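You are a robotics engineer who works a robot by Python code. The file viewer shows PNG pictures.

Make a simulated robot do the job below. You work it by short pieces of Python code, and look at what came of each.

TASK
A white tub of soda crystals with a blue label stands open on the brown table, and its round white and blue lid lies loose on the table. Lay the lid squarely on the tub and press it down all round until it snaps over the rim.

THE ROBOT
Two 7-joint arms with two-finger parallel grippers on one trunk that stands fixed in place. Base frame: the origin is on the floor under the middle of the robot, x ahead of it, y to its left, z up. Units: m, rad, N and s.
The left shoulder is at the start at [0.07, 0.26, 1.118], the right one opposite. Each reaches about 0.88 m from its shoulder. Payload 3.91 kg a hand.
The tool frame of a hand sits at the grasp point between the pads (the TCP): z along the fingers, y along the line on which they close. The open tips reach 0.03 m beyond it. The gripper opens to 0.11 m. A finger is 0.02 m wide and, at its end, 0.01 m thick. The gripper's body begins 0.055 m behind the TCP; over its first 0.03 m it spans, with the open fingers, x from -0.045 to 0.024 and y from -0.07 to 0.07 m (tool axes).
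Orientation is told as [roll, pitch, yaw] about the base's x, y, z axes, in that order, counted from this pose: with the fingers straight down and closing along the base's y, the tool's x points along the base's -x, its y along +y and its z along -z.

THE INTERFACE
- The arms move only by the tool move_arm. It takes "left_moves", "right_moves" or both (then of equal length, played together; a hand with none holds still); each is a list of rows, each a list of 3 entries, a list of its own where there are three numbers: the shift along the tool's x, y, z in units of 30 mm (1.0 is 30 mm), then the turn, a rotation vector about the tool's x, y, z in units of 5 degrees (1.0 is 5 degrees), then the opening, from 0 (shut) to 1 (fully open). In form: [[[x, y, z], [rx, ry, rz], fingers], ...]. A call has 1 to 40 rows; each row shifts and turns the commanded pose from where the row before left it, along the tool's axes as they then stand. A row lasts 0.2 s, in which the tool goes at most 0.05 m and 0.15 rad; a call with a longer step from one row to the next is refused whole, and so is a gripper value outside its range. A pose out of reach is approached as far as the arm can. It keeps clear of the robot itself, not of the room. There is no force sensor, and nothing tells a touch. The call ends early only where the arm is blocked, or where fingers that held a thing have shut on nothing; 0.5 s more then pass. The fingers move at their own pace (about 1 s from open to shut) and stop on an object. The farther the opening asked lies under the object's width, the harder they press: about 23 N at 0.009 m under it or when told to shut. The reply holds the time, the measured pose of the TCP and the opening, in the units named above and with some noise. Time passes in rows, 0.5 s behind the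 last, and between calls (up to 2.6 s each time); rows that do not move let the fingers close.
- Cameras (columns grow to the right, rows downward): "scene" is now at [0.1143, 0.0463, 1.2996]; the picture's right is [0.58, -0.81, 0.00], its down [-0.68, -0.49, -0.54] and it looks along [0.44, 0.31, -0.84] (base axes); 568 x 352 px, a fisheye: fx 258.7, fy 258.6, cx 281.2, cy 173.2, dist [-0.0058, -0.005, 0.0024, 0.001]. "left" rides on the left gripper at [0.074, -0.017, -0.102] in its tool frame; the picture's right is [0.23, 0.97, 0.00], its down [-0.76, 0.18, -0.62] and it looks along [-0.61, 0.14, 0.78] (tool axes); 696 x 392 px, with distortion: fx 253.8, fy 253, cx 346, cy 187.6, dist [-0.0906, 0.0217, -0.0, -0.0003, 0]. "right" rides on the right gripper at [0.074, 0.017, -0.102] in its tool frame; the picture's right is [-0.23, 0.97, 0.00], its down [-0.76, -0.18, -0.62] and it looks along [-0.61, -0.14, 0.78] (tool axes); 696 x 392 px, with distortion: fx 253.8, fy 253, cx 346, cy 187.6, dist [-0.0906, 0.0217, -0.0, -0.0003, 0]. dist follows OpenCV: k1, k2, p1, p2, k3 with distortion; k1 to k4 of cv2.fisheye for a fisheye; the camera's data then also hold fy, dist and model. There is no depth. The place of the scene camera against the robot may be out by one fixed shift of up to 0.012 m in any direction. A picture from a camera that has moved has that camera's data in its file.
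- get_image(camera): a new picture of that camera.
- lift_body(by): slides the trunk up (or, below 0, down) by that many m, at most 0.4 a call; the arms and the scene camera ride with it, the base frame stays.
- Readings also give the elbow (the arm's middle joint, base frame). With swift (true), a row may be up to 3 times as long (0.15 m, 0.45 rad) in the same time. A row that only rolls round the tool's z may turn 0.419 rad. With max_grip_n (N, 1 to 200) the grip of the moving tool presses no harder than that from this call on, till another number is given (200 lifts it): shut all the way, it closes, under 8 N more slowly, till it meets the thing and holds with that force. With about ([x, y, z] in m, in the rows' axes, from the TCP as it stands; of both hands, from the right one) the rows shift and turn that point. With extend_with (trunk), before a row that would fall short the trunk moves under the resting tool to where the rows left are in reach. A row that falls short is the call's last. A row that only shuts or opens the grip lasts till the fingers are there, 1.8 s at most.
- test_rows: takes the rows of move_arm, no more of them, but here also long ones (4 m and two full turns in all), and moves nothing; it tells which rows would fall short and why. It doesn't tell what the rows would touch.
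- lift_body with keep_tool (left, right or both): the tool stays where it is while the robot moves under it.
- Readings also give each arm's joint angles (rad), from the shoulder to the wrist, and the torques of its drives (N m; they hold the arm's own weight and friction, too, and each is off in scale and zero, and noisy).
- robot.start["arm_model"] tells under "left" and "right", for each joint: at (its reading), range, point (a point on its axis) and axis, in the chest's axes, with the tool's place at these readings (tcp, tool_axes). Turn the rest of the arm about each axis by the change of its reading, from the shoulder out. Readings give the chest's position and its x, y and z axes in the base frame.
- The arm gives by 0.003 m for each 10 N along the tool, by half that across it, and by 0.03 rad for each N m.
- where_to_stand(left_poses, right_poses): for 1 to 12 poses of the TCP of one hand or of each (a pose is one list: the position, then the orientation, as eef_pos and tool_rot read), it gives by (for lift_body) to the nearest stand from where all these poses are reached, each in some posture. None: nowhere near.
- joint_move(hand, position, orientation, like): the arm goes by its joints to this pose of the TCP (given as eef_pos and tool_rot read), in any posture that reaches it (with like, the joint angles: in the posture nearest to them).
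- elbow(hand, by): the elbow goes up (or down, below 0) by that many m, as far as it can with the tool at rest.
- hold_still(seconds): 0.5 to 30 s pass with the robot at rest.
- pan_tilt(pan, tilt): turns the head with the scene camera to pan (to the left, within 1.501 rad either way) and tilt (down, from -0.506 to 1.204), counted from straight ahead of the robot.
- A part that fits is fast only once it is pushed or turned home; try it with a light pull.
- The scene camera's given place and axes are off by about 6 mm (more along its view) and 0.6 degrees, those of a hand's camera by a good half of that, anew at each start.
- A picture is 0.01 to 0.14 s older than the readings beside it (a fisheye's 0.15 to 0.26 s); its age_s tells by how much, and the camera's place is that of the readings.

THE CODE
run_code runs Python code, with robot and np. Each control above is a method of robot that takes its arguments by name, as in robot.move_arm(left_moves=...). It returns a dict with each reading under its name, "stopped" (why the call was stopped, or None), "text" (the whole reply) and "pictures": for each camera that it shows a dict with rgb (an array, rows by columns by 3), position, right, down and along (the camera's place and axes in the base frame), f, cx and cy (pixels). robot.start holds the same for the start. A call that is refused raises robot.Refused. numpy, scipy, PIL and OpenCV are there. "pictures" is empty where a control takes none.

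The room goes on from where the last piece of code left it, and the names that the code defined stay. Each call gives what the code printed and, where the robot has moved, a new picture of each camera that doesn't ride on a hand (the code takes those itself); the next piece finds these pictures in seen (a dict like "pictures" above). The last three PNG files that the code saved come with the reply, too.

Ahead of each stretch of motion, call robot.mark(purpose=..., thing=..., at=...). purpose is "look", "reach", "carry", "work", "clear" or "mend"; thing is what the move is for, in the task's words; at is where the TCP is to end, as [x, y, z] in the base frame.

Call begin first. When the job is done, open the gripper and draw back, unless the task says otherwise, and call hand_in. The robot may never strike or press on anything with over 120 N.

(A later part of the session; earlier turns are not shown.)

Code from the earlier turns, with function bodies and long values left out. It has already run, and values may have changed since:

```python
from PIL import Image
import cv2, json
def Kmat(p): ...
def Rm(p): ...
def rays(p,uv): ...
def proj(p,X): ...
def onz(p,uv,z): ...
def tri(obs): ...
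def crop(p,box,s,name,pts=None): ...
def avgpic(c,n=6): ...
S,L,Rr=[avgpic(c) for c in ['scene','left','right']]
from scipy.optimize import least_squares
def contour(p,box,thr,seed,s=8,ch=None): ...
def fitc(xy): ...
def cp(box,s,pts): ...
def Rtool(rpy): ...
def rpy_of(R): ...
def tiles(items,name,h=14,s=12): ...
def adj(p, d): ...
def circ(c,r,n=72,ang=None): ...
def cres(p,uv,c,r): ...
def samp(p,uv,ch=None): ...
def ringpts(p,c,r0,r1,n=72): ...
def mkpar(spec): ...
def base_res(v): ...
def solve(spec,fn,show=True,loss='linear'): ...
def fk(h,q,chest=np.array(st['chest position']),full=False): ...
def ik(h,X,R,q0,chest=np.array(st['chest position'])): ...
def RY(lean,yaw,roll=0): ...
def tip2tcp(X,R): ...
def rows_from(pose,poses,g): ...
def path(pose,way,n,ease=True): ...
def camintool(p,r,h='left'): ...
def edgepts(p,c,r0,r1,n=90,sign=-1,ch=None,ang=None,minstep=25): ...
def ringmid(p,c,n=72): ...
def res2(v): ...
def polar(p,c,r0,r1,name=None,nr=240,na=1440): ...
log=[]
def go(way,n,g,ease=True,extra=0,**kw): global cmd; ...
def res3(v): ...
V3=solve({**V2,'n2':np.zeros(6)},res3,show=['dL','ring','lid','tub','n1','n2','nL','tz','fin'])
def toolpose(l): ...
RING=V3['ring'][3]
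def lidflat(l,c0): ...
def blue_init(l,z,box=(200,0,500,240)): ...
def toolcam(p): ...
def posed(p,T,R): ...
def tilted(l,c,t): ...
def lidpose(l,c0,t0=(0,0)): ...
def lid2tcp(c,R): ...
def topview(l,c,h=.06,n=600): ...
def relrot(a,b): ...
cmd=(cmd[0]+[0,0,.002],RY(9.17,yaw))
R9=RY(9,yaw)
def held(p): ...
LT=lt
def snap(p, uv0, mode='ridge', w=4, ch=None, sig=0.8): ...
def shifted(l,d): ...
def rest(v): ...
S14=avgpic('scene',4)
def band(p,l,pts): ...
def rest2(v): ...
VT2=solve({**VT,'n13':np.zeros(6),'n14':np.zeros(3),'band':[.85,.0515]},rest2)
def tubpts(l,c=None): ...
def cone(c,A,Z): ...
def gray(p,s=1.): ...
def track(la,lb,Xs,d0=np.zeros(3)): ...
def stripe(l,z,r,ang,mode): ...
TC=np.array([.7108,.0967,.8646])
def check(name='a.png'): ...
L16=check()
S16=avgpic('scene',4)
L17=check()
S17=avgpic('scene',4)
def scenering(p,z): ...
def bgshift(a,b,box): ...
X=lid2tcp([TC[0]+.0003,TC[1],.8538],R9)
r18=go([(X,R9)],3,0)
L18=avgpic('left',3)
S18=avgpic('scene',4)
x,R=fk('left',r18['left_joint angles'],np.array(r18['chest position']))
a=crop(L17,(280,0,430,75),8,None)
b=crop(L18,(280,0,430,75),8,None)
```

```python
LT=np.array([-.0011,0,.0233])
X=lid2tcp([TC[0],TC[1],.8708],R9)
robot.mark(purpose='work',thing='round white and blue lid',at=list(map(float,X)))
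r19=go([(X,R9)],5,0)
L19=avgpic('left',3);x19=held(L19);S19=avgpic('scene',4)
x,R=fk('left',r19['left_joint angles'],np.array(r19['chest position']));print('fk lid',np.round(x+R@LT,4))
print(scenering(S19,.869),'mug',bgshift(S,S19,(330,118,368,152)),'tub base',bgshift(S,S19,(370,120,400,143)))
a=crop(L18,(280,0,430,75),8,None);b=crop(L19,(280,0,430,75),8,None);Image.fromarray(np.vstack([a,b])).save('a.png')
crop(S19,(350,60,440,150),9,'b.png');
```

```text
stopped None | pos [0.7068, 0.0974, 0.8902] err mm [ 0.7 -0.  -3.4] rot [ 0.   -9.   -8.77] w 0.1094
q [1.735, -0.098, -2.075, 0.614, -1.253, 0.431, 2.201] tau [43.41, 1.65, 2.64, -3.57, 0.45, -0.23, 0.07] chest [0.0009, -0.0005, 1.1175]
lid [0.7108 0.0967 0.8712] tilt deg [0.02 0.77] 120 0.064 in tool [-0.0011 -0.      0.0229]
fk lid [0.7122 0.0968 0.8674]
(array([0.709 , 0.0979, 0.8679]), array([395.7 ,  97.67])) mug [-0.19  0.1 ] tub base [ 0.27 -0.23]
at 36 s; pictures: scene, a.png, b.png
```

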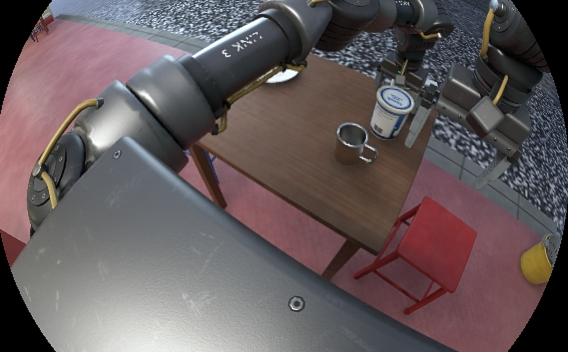

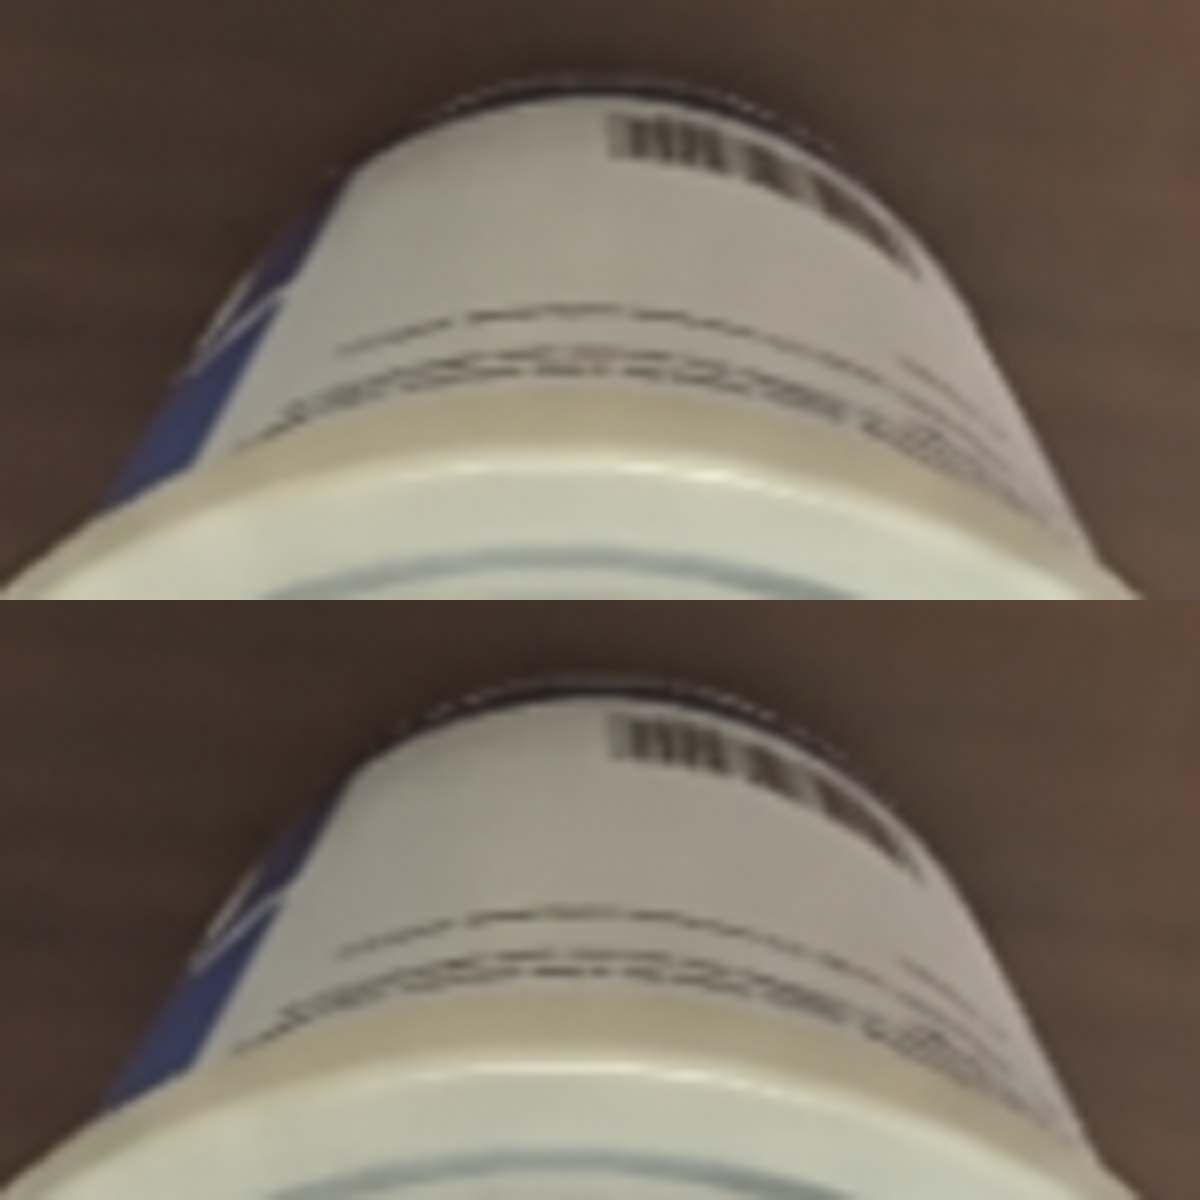

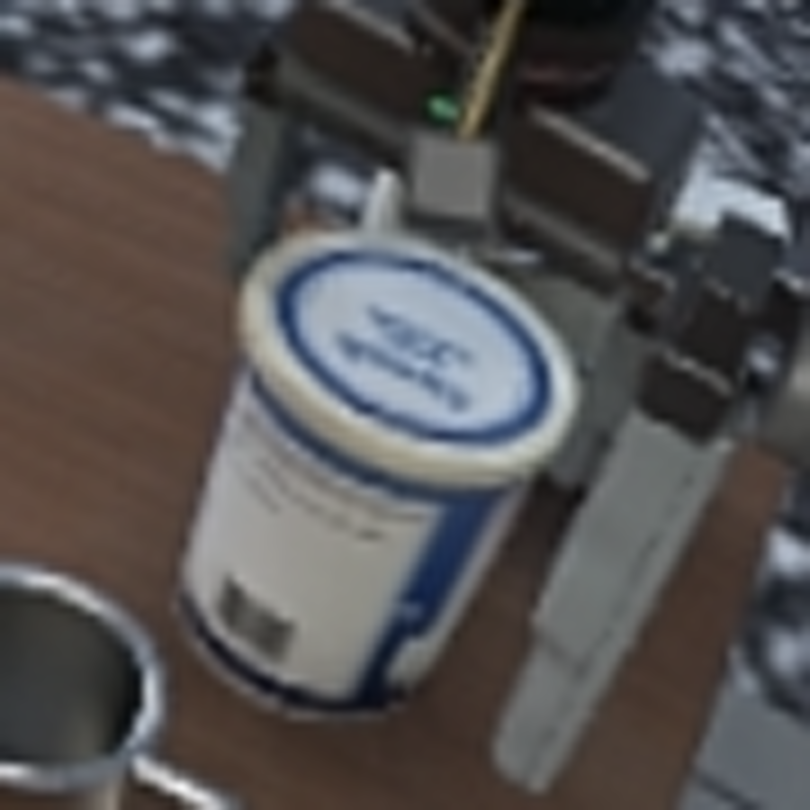

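```python
X=lid2tcp([TC[0],TC[1],.8652],R9)
robot.mark(purpose='work',thing='round white and blue lid',at=list(map(float,X)))
r20=go([(X,R9)],3,0)
X2=X+[0,0,.016]
robot.mark(purpose='clear',thing='round white and blue lid',at=list(map(float,X2)))
ps=[cmd]+path(cmd,[(X2,R9)],5)
r21=robot.move_arm(left_moves=rows_from(cmd,ps,1));cmd=ps[-1];log.append((cmd,r21));print(r21['text'])
L21=avgpic('left',3);l21=posed(L21,*cmd);S21=avgpic('scene',4)
x,n,s=lidpose(l21,[TC[0],TC[1],.866]);print(np.round(x[:3],4),np.degrees(x[3:]),n,s)
print(scenering(S21,.866),'mug',bgshift(S,S21,(330,118,368,152)),'tub base',bgshift(S,S21,(370,120,400,143)))
crop(L21,(220,0,480,230),5,'a.png');crop(S21,(350,60,440,150),9,'b.png');
```

```text
stopped None | pos [0.7067, 0.0978, 0.8884] err mm [0.6 0.4 0.4] rot [-0.11 -9.17 -8.71] w 0.1094
q [1.731, -0.091, -2.065, 0.625, -1.248, 0.415, 2.206] tau [35.93, 1.52, 2.0, -3.12, 0.4, -0.26, -0.08] chest [-0.0012, 0.0006, 1.1192]
clock: 38.3
left_eef_pos: [0.707, 0.0984, 0.9024]
left_tool_rot: [-0.001, -0.161, -0.155]
left_gripper_width: 0.1102
left_joint angles: [1.754, -0.093, -2.063, 0.621, -1.267, 0.429, 2.196]
left_joint torques: [39.06, 1.84, 2.58, -3.32, 0.19, -0.01, -0.06]
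left_elbow: [0.4421, 0.1944, 1.1701]
right_eef_pos: [0.3861, -0.0301, 1.0711]
right_tool_rot: [0.001, 0.0, -0.001]
right_gripper_width: 0.11
right_joint angles: [2.311, 0.126, -1.696, 2.0, -1.203, 0.649, -2.761]
right_joint torques: [15.37, 3.63, 6.1, -4.47, 0.06, 0.05, -0.07]
right_elbow: [0.3531, -0.2769, 1.372]
left joints allow a turn about the tool's z of: [5.585, -1.047]
trunk travel left (down, up): [-0.628, 0.312]
chest position: [-0.0007, 0.0007, 1.1191]
chest axes: [[1.0, 0.0001, -0.0001], [-0.0001, 1.0, 0.0], [0.0001, 0.0, 1.0]]
head pan, tilt: [0.623, 1.004]
[0.7099 0.0966 0.8687] [-0.00076737  0.40432281] 120 0.06141222102462284
(array([0.709 , 0.0981, 0.8659]), array([395.41,  98.18])) mug [-0.16  0.1 ] tub base [0.07 0.01]
at 38 s; pictures: scene, a.png, b.png
```

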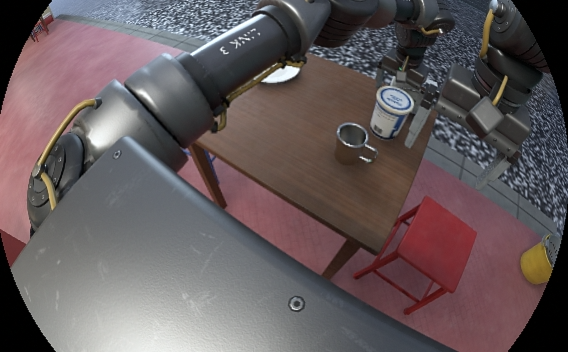

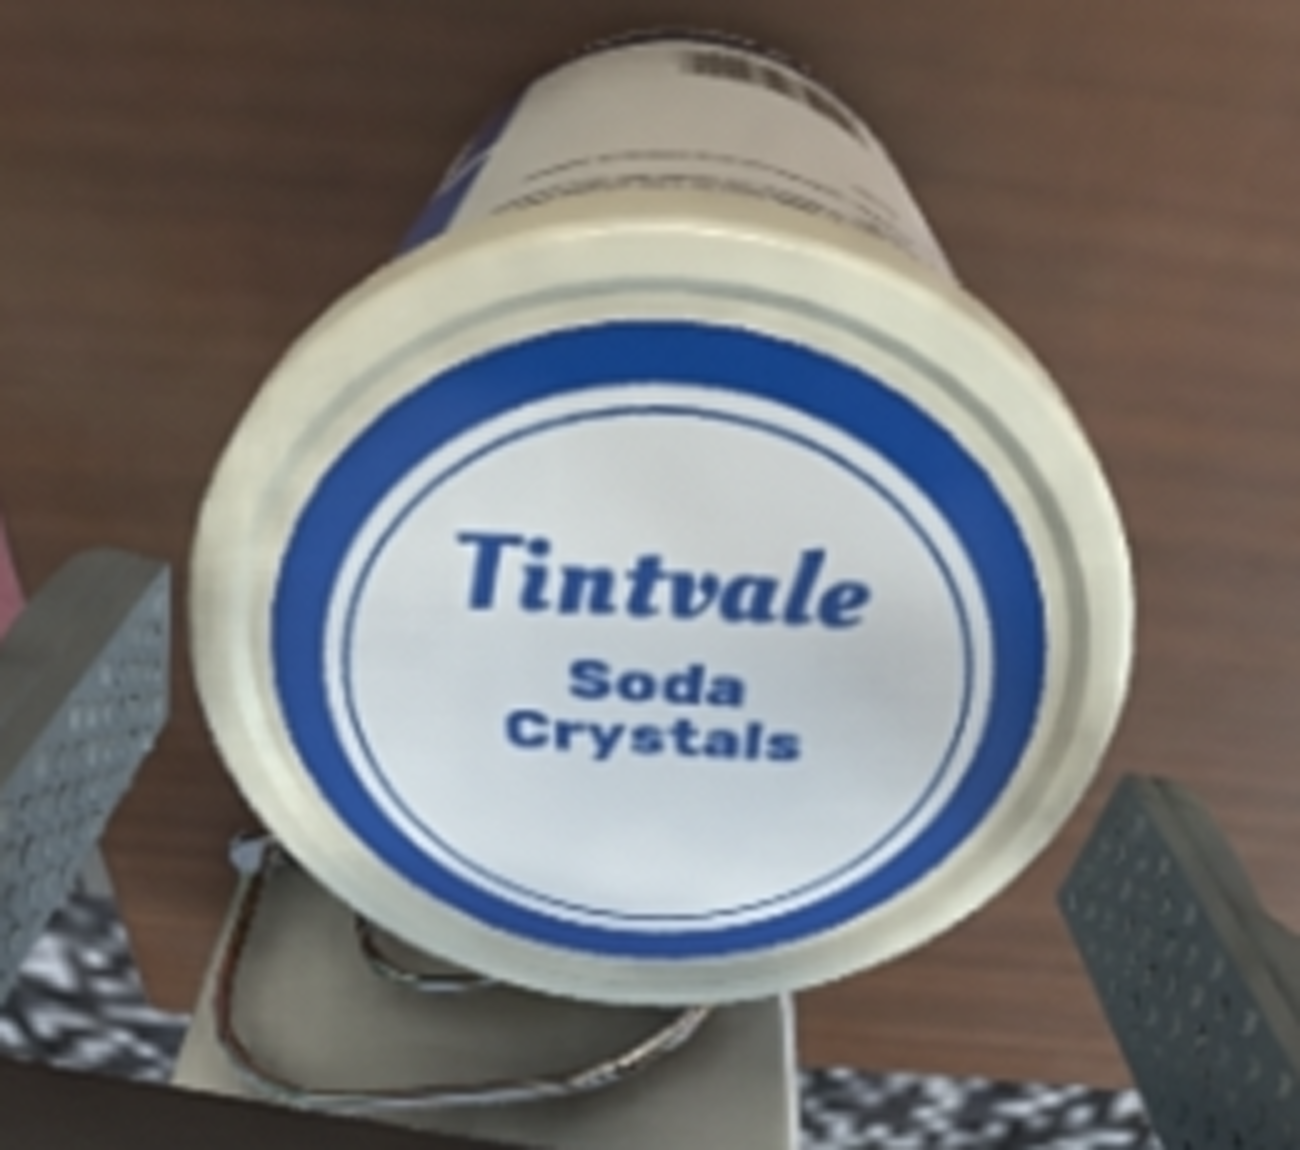

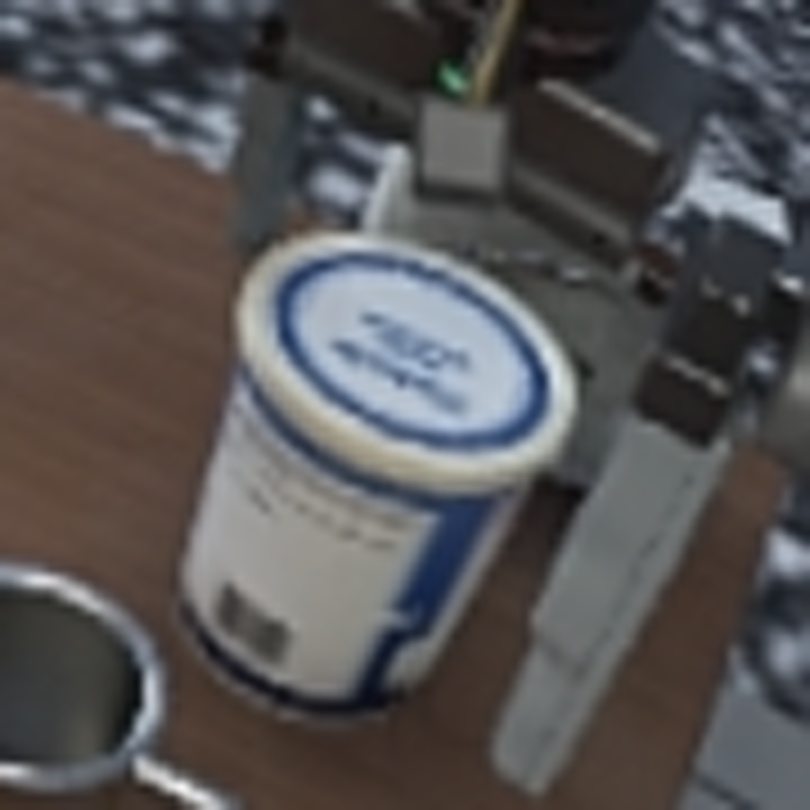

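```python
def lidframe(p,pose,c0):
    l=posed(p,*pose);x,_,_=lidpose(l,c0);q=tilted(l,x[:3],x[3:]);return shifted(q,np.array([VT2['c'][0],VT2['c'][1],.866]))
def unroll(q):
    A,Z=np.meshgrid(np.radians(np.linspace(150,215,500)),np.linspace(.86,.74,480))
    uv=proj(q,cone(VT2['c'],A.ravel(),Z.ravel())).reshape(480,500,2).astype(np.float32)
    return cv2.remap(q['rgb'],uv[...,0],uv[...,1],cv2.INTER_CUBIC)
Q={}
for k,p,i in (('laid on',L16,-6),('23N',L17,-5),('33N',L18,-4),('pull',L19,-3)):
    ps_=log[i][0];Q[k]=lidframe(p,ps_,ps_[0]+ps_[1]@np.array([-.0011,0,.024]))
Q['free']=lidframe(L21,cmd,[.7099,.0966,.8687])
A,Z=np.meshgrid(np.radians(np.arange(155,212,.5)),np.arange(.748,.84,.001));XL3=cone(VT2['c'],A.ravel(),Z.ravel())
for k,q in Q.items():
    if k!='33N': d=track(Q['33N'],q,XL3);print(k,np.round(d[0]*1000,2),round(d[1],2))
Image.fromarray(np.hstack([cv2.resize(unroll(q),(280,480)) for q in Q.values()])).save('a.png')
```

```text
laid on [-0.4  -0.01 -1.19] 1.66
23N [-0.    0.01  0.11] 1.34
pull [ 0.02 -0.03 -0.1 ] 0.97
free [-0.01  0.04  0.33] 2.51
at 38 s; pictures: a.png
```

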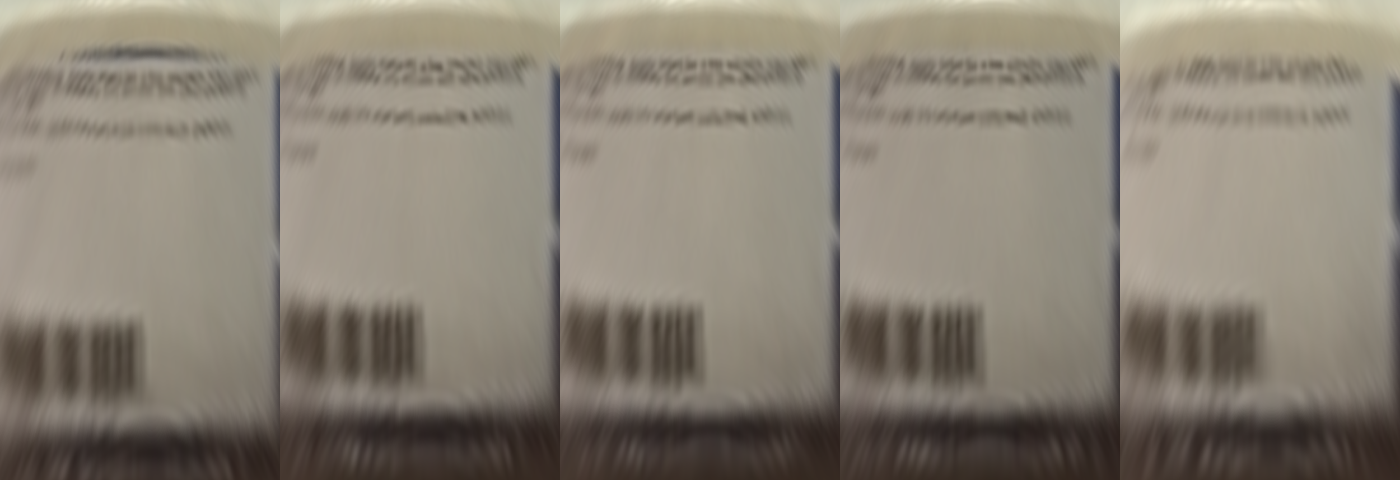

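```python
X=cmd[0]+[-.07,.09,.115]
way=[(cmd[0]+[-.008,.008,.04],R9),(X,R9)]
t=robot.test_rows(left_moves=rows_from(cmd,path(cmd,way,8),1))['text'];print(t);assert t.startswith('every')
robot.mark(purpose='clear',thing='white tub of soda crystals',at=list(map(float,X)))
r22=go(way,8,1)
S22=avgpic('scene',4);L22=avgpic('left',2)
print(scenering(S22,.866),'tub base',bgshift(S,S22,(370,120,400,143)))
Image.fromarray(np.vstack([crop(S,(230,40,450,175),5,None),crop(S22,(230,40,450,175),5,None)])).save('a.png');crop(L22,(0,0,696,392),2,'b.png');
```

```text
every row is in reach
stopped None | pos [0.6374, 0.1866, 1.02] err mm [ 1.3 -0.8  1. ] rot [-0.06 -8.65 -8.82] w 0.1102
q [2.098, 0.271, -2.068, 1.311, -1.262, 0.463, 2.443] tau [34.76, 0.56, 4.06, -3.72, 0.1, -0.04, -0.09] chest [0.0, 0.0002, 1.1171]
(array([0.709 , 0.0978, 0.8662]), array([395.54,  98.14])) tub base [ 0.32 -0.03]
at 40 s; pictures: scene, a.png, b.png
```

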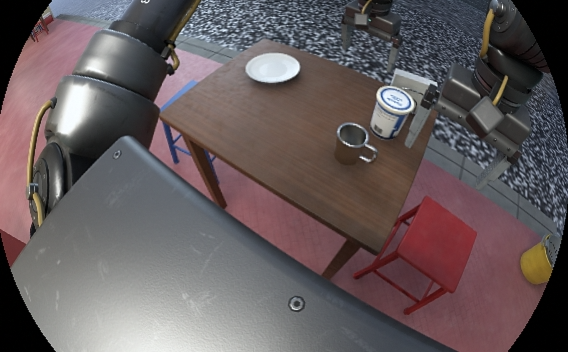

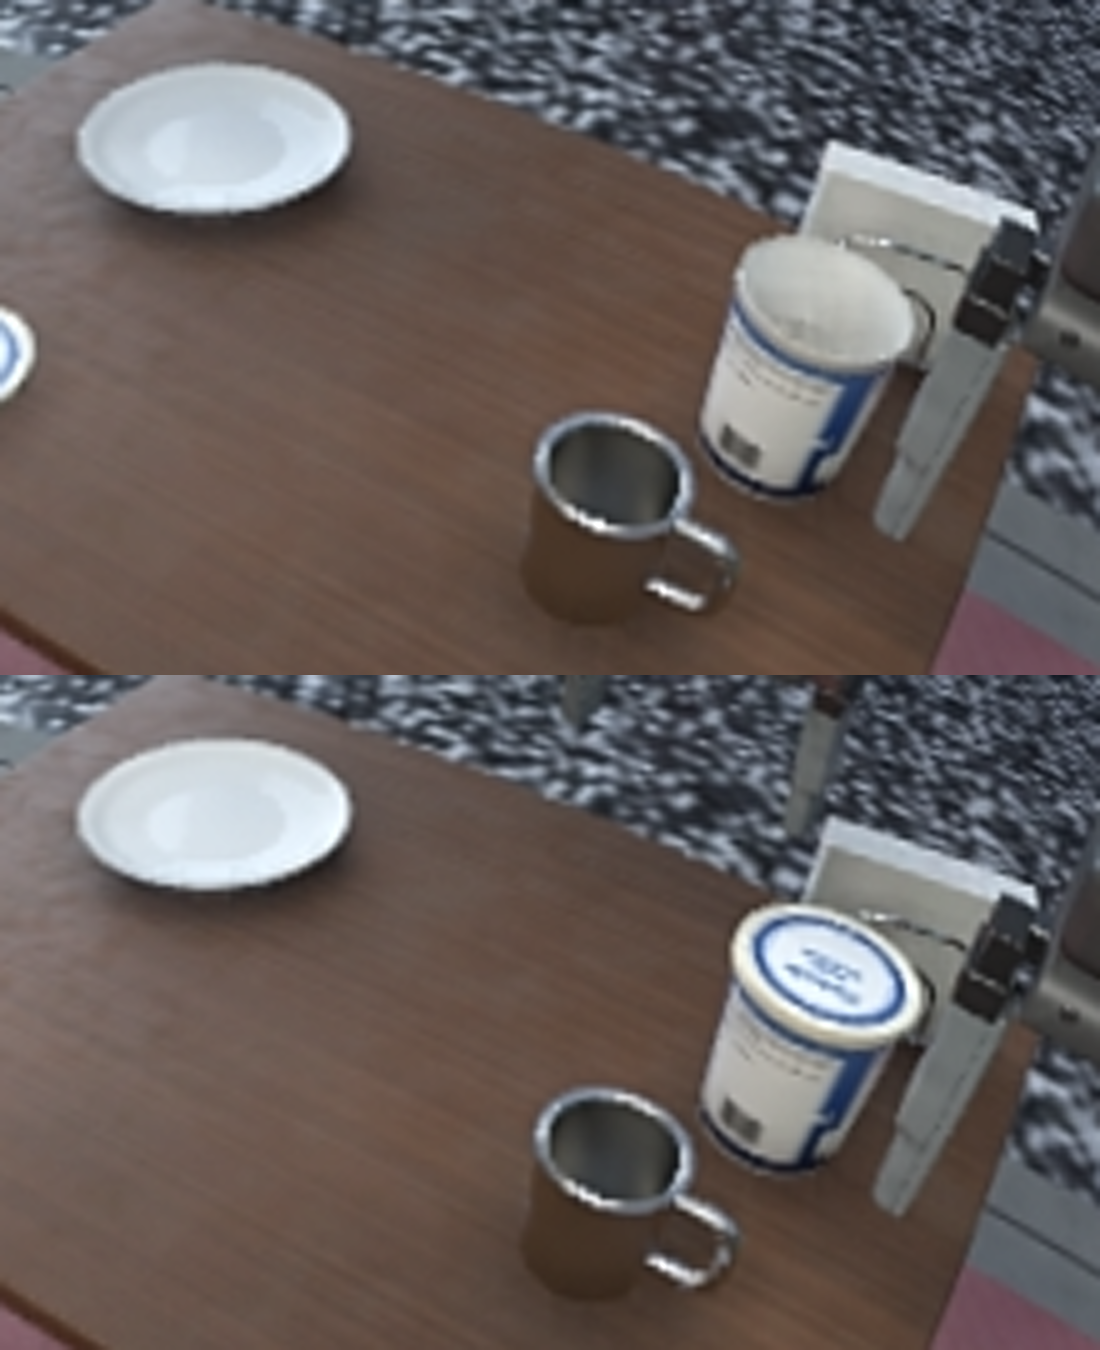

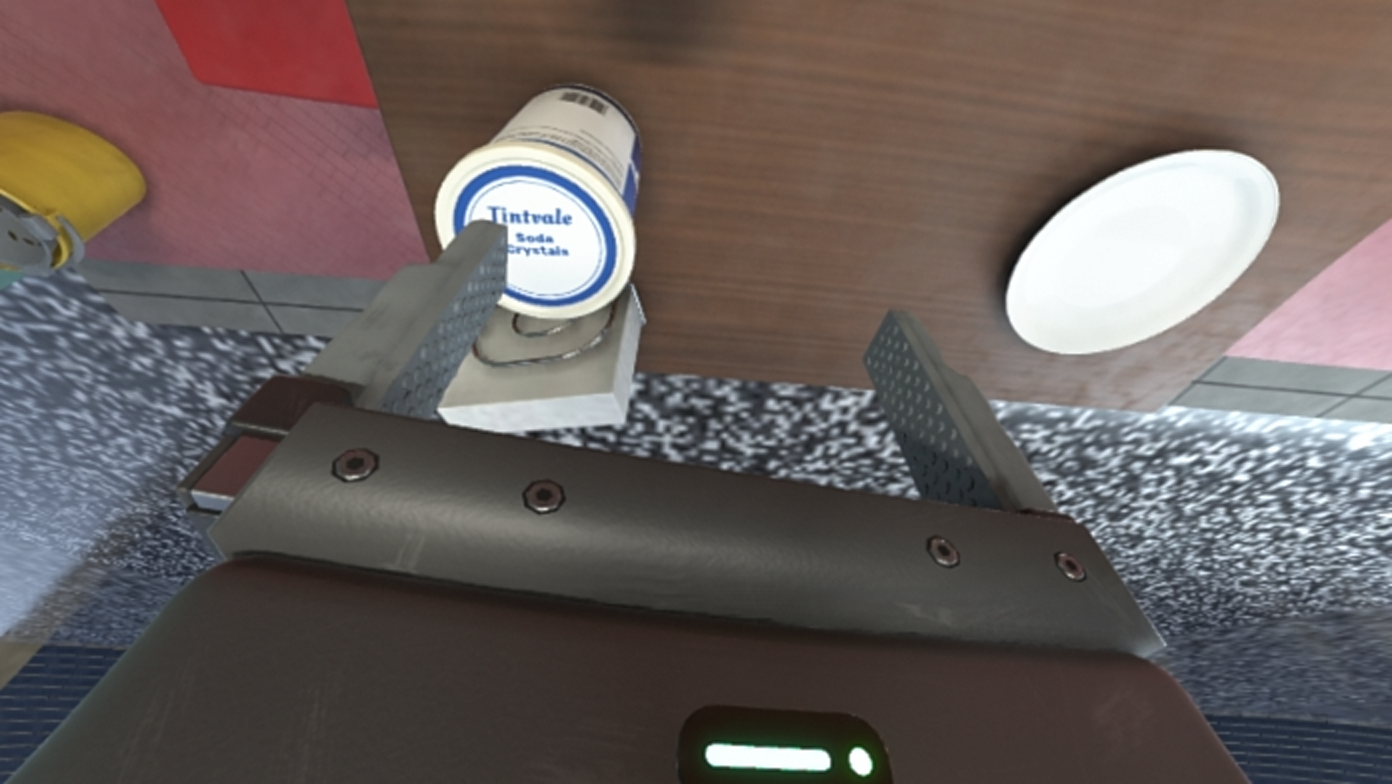

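Request:
hand_in()

```text
Handed in.
```

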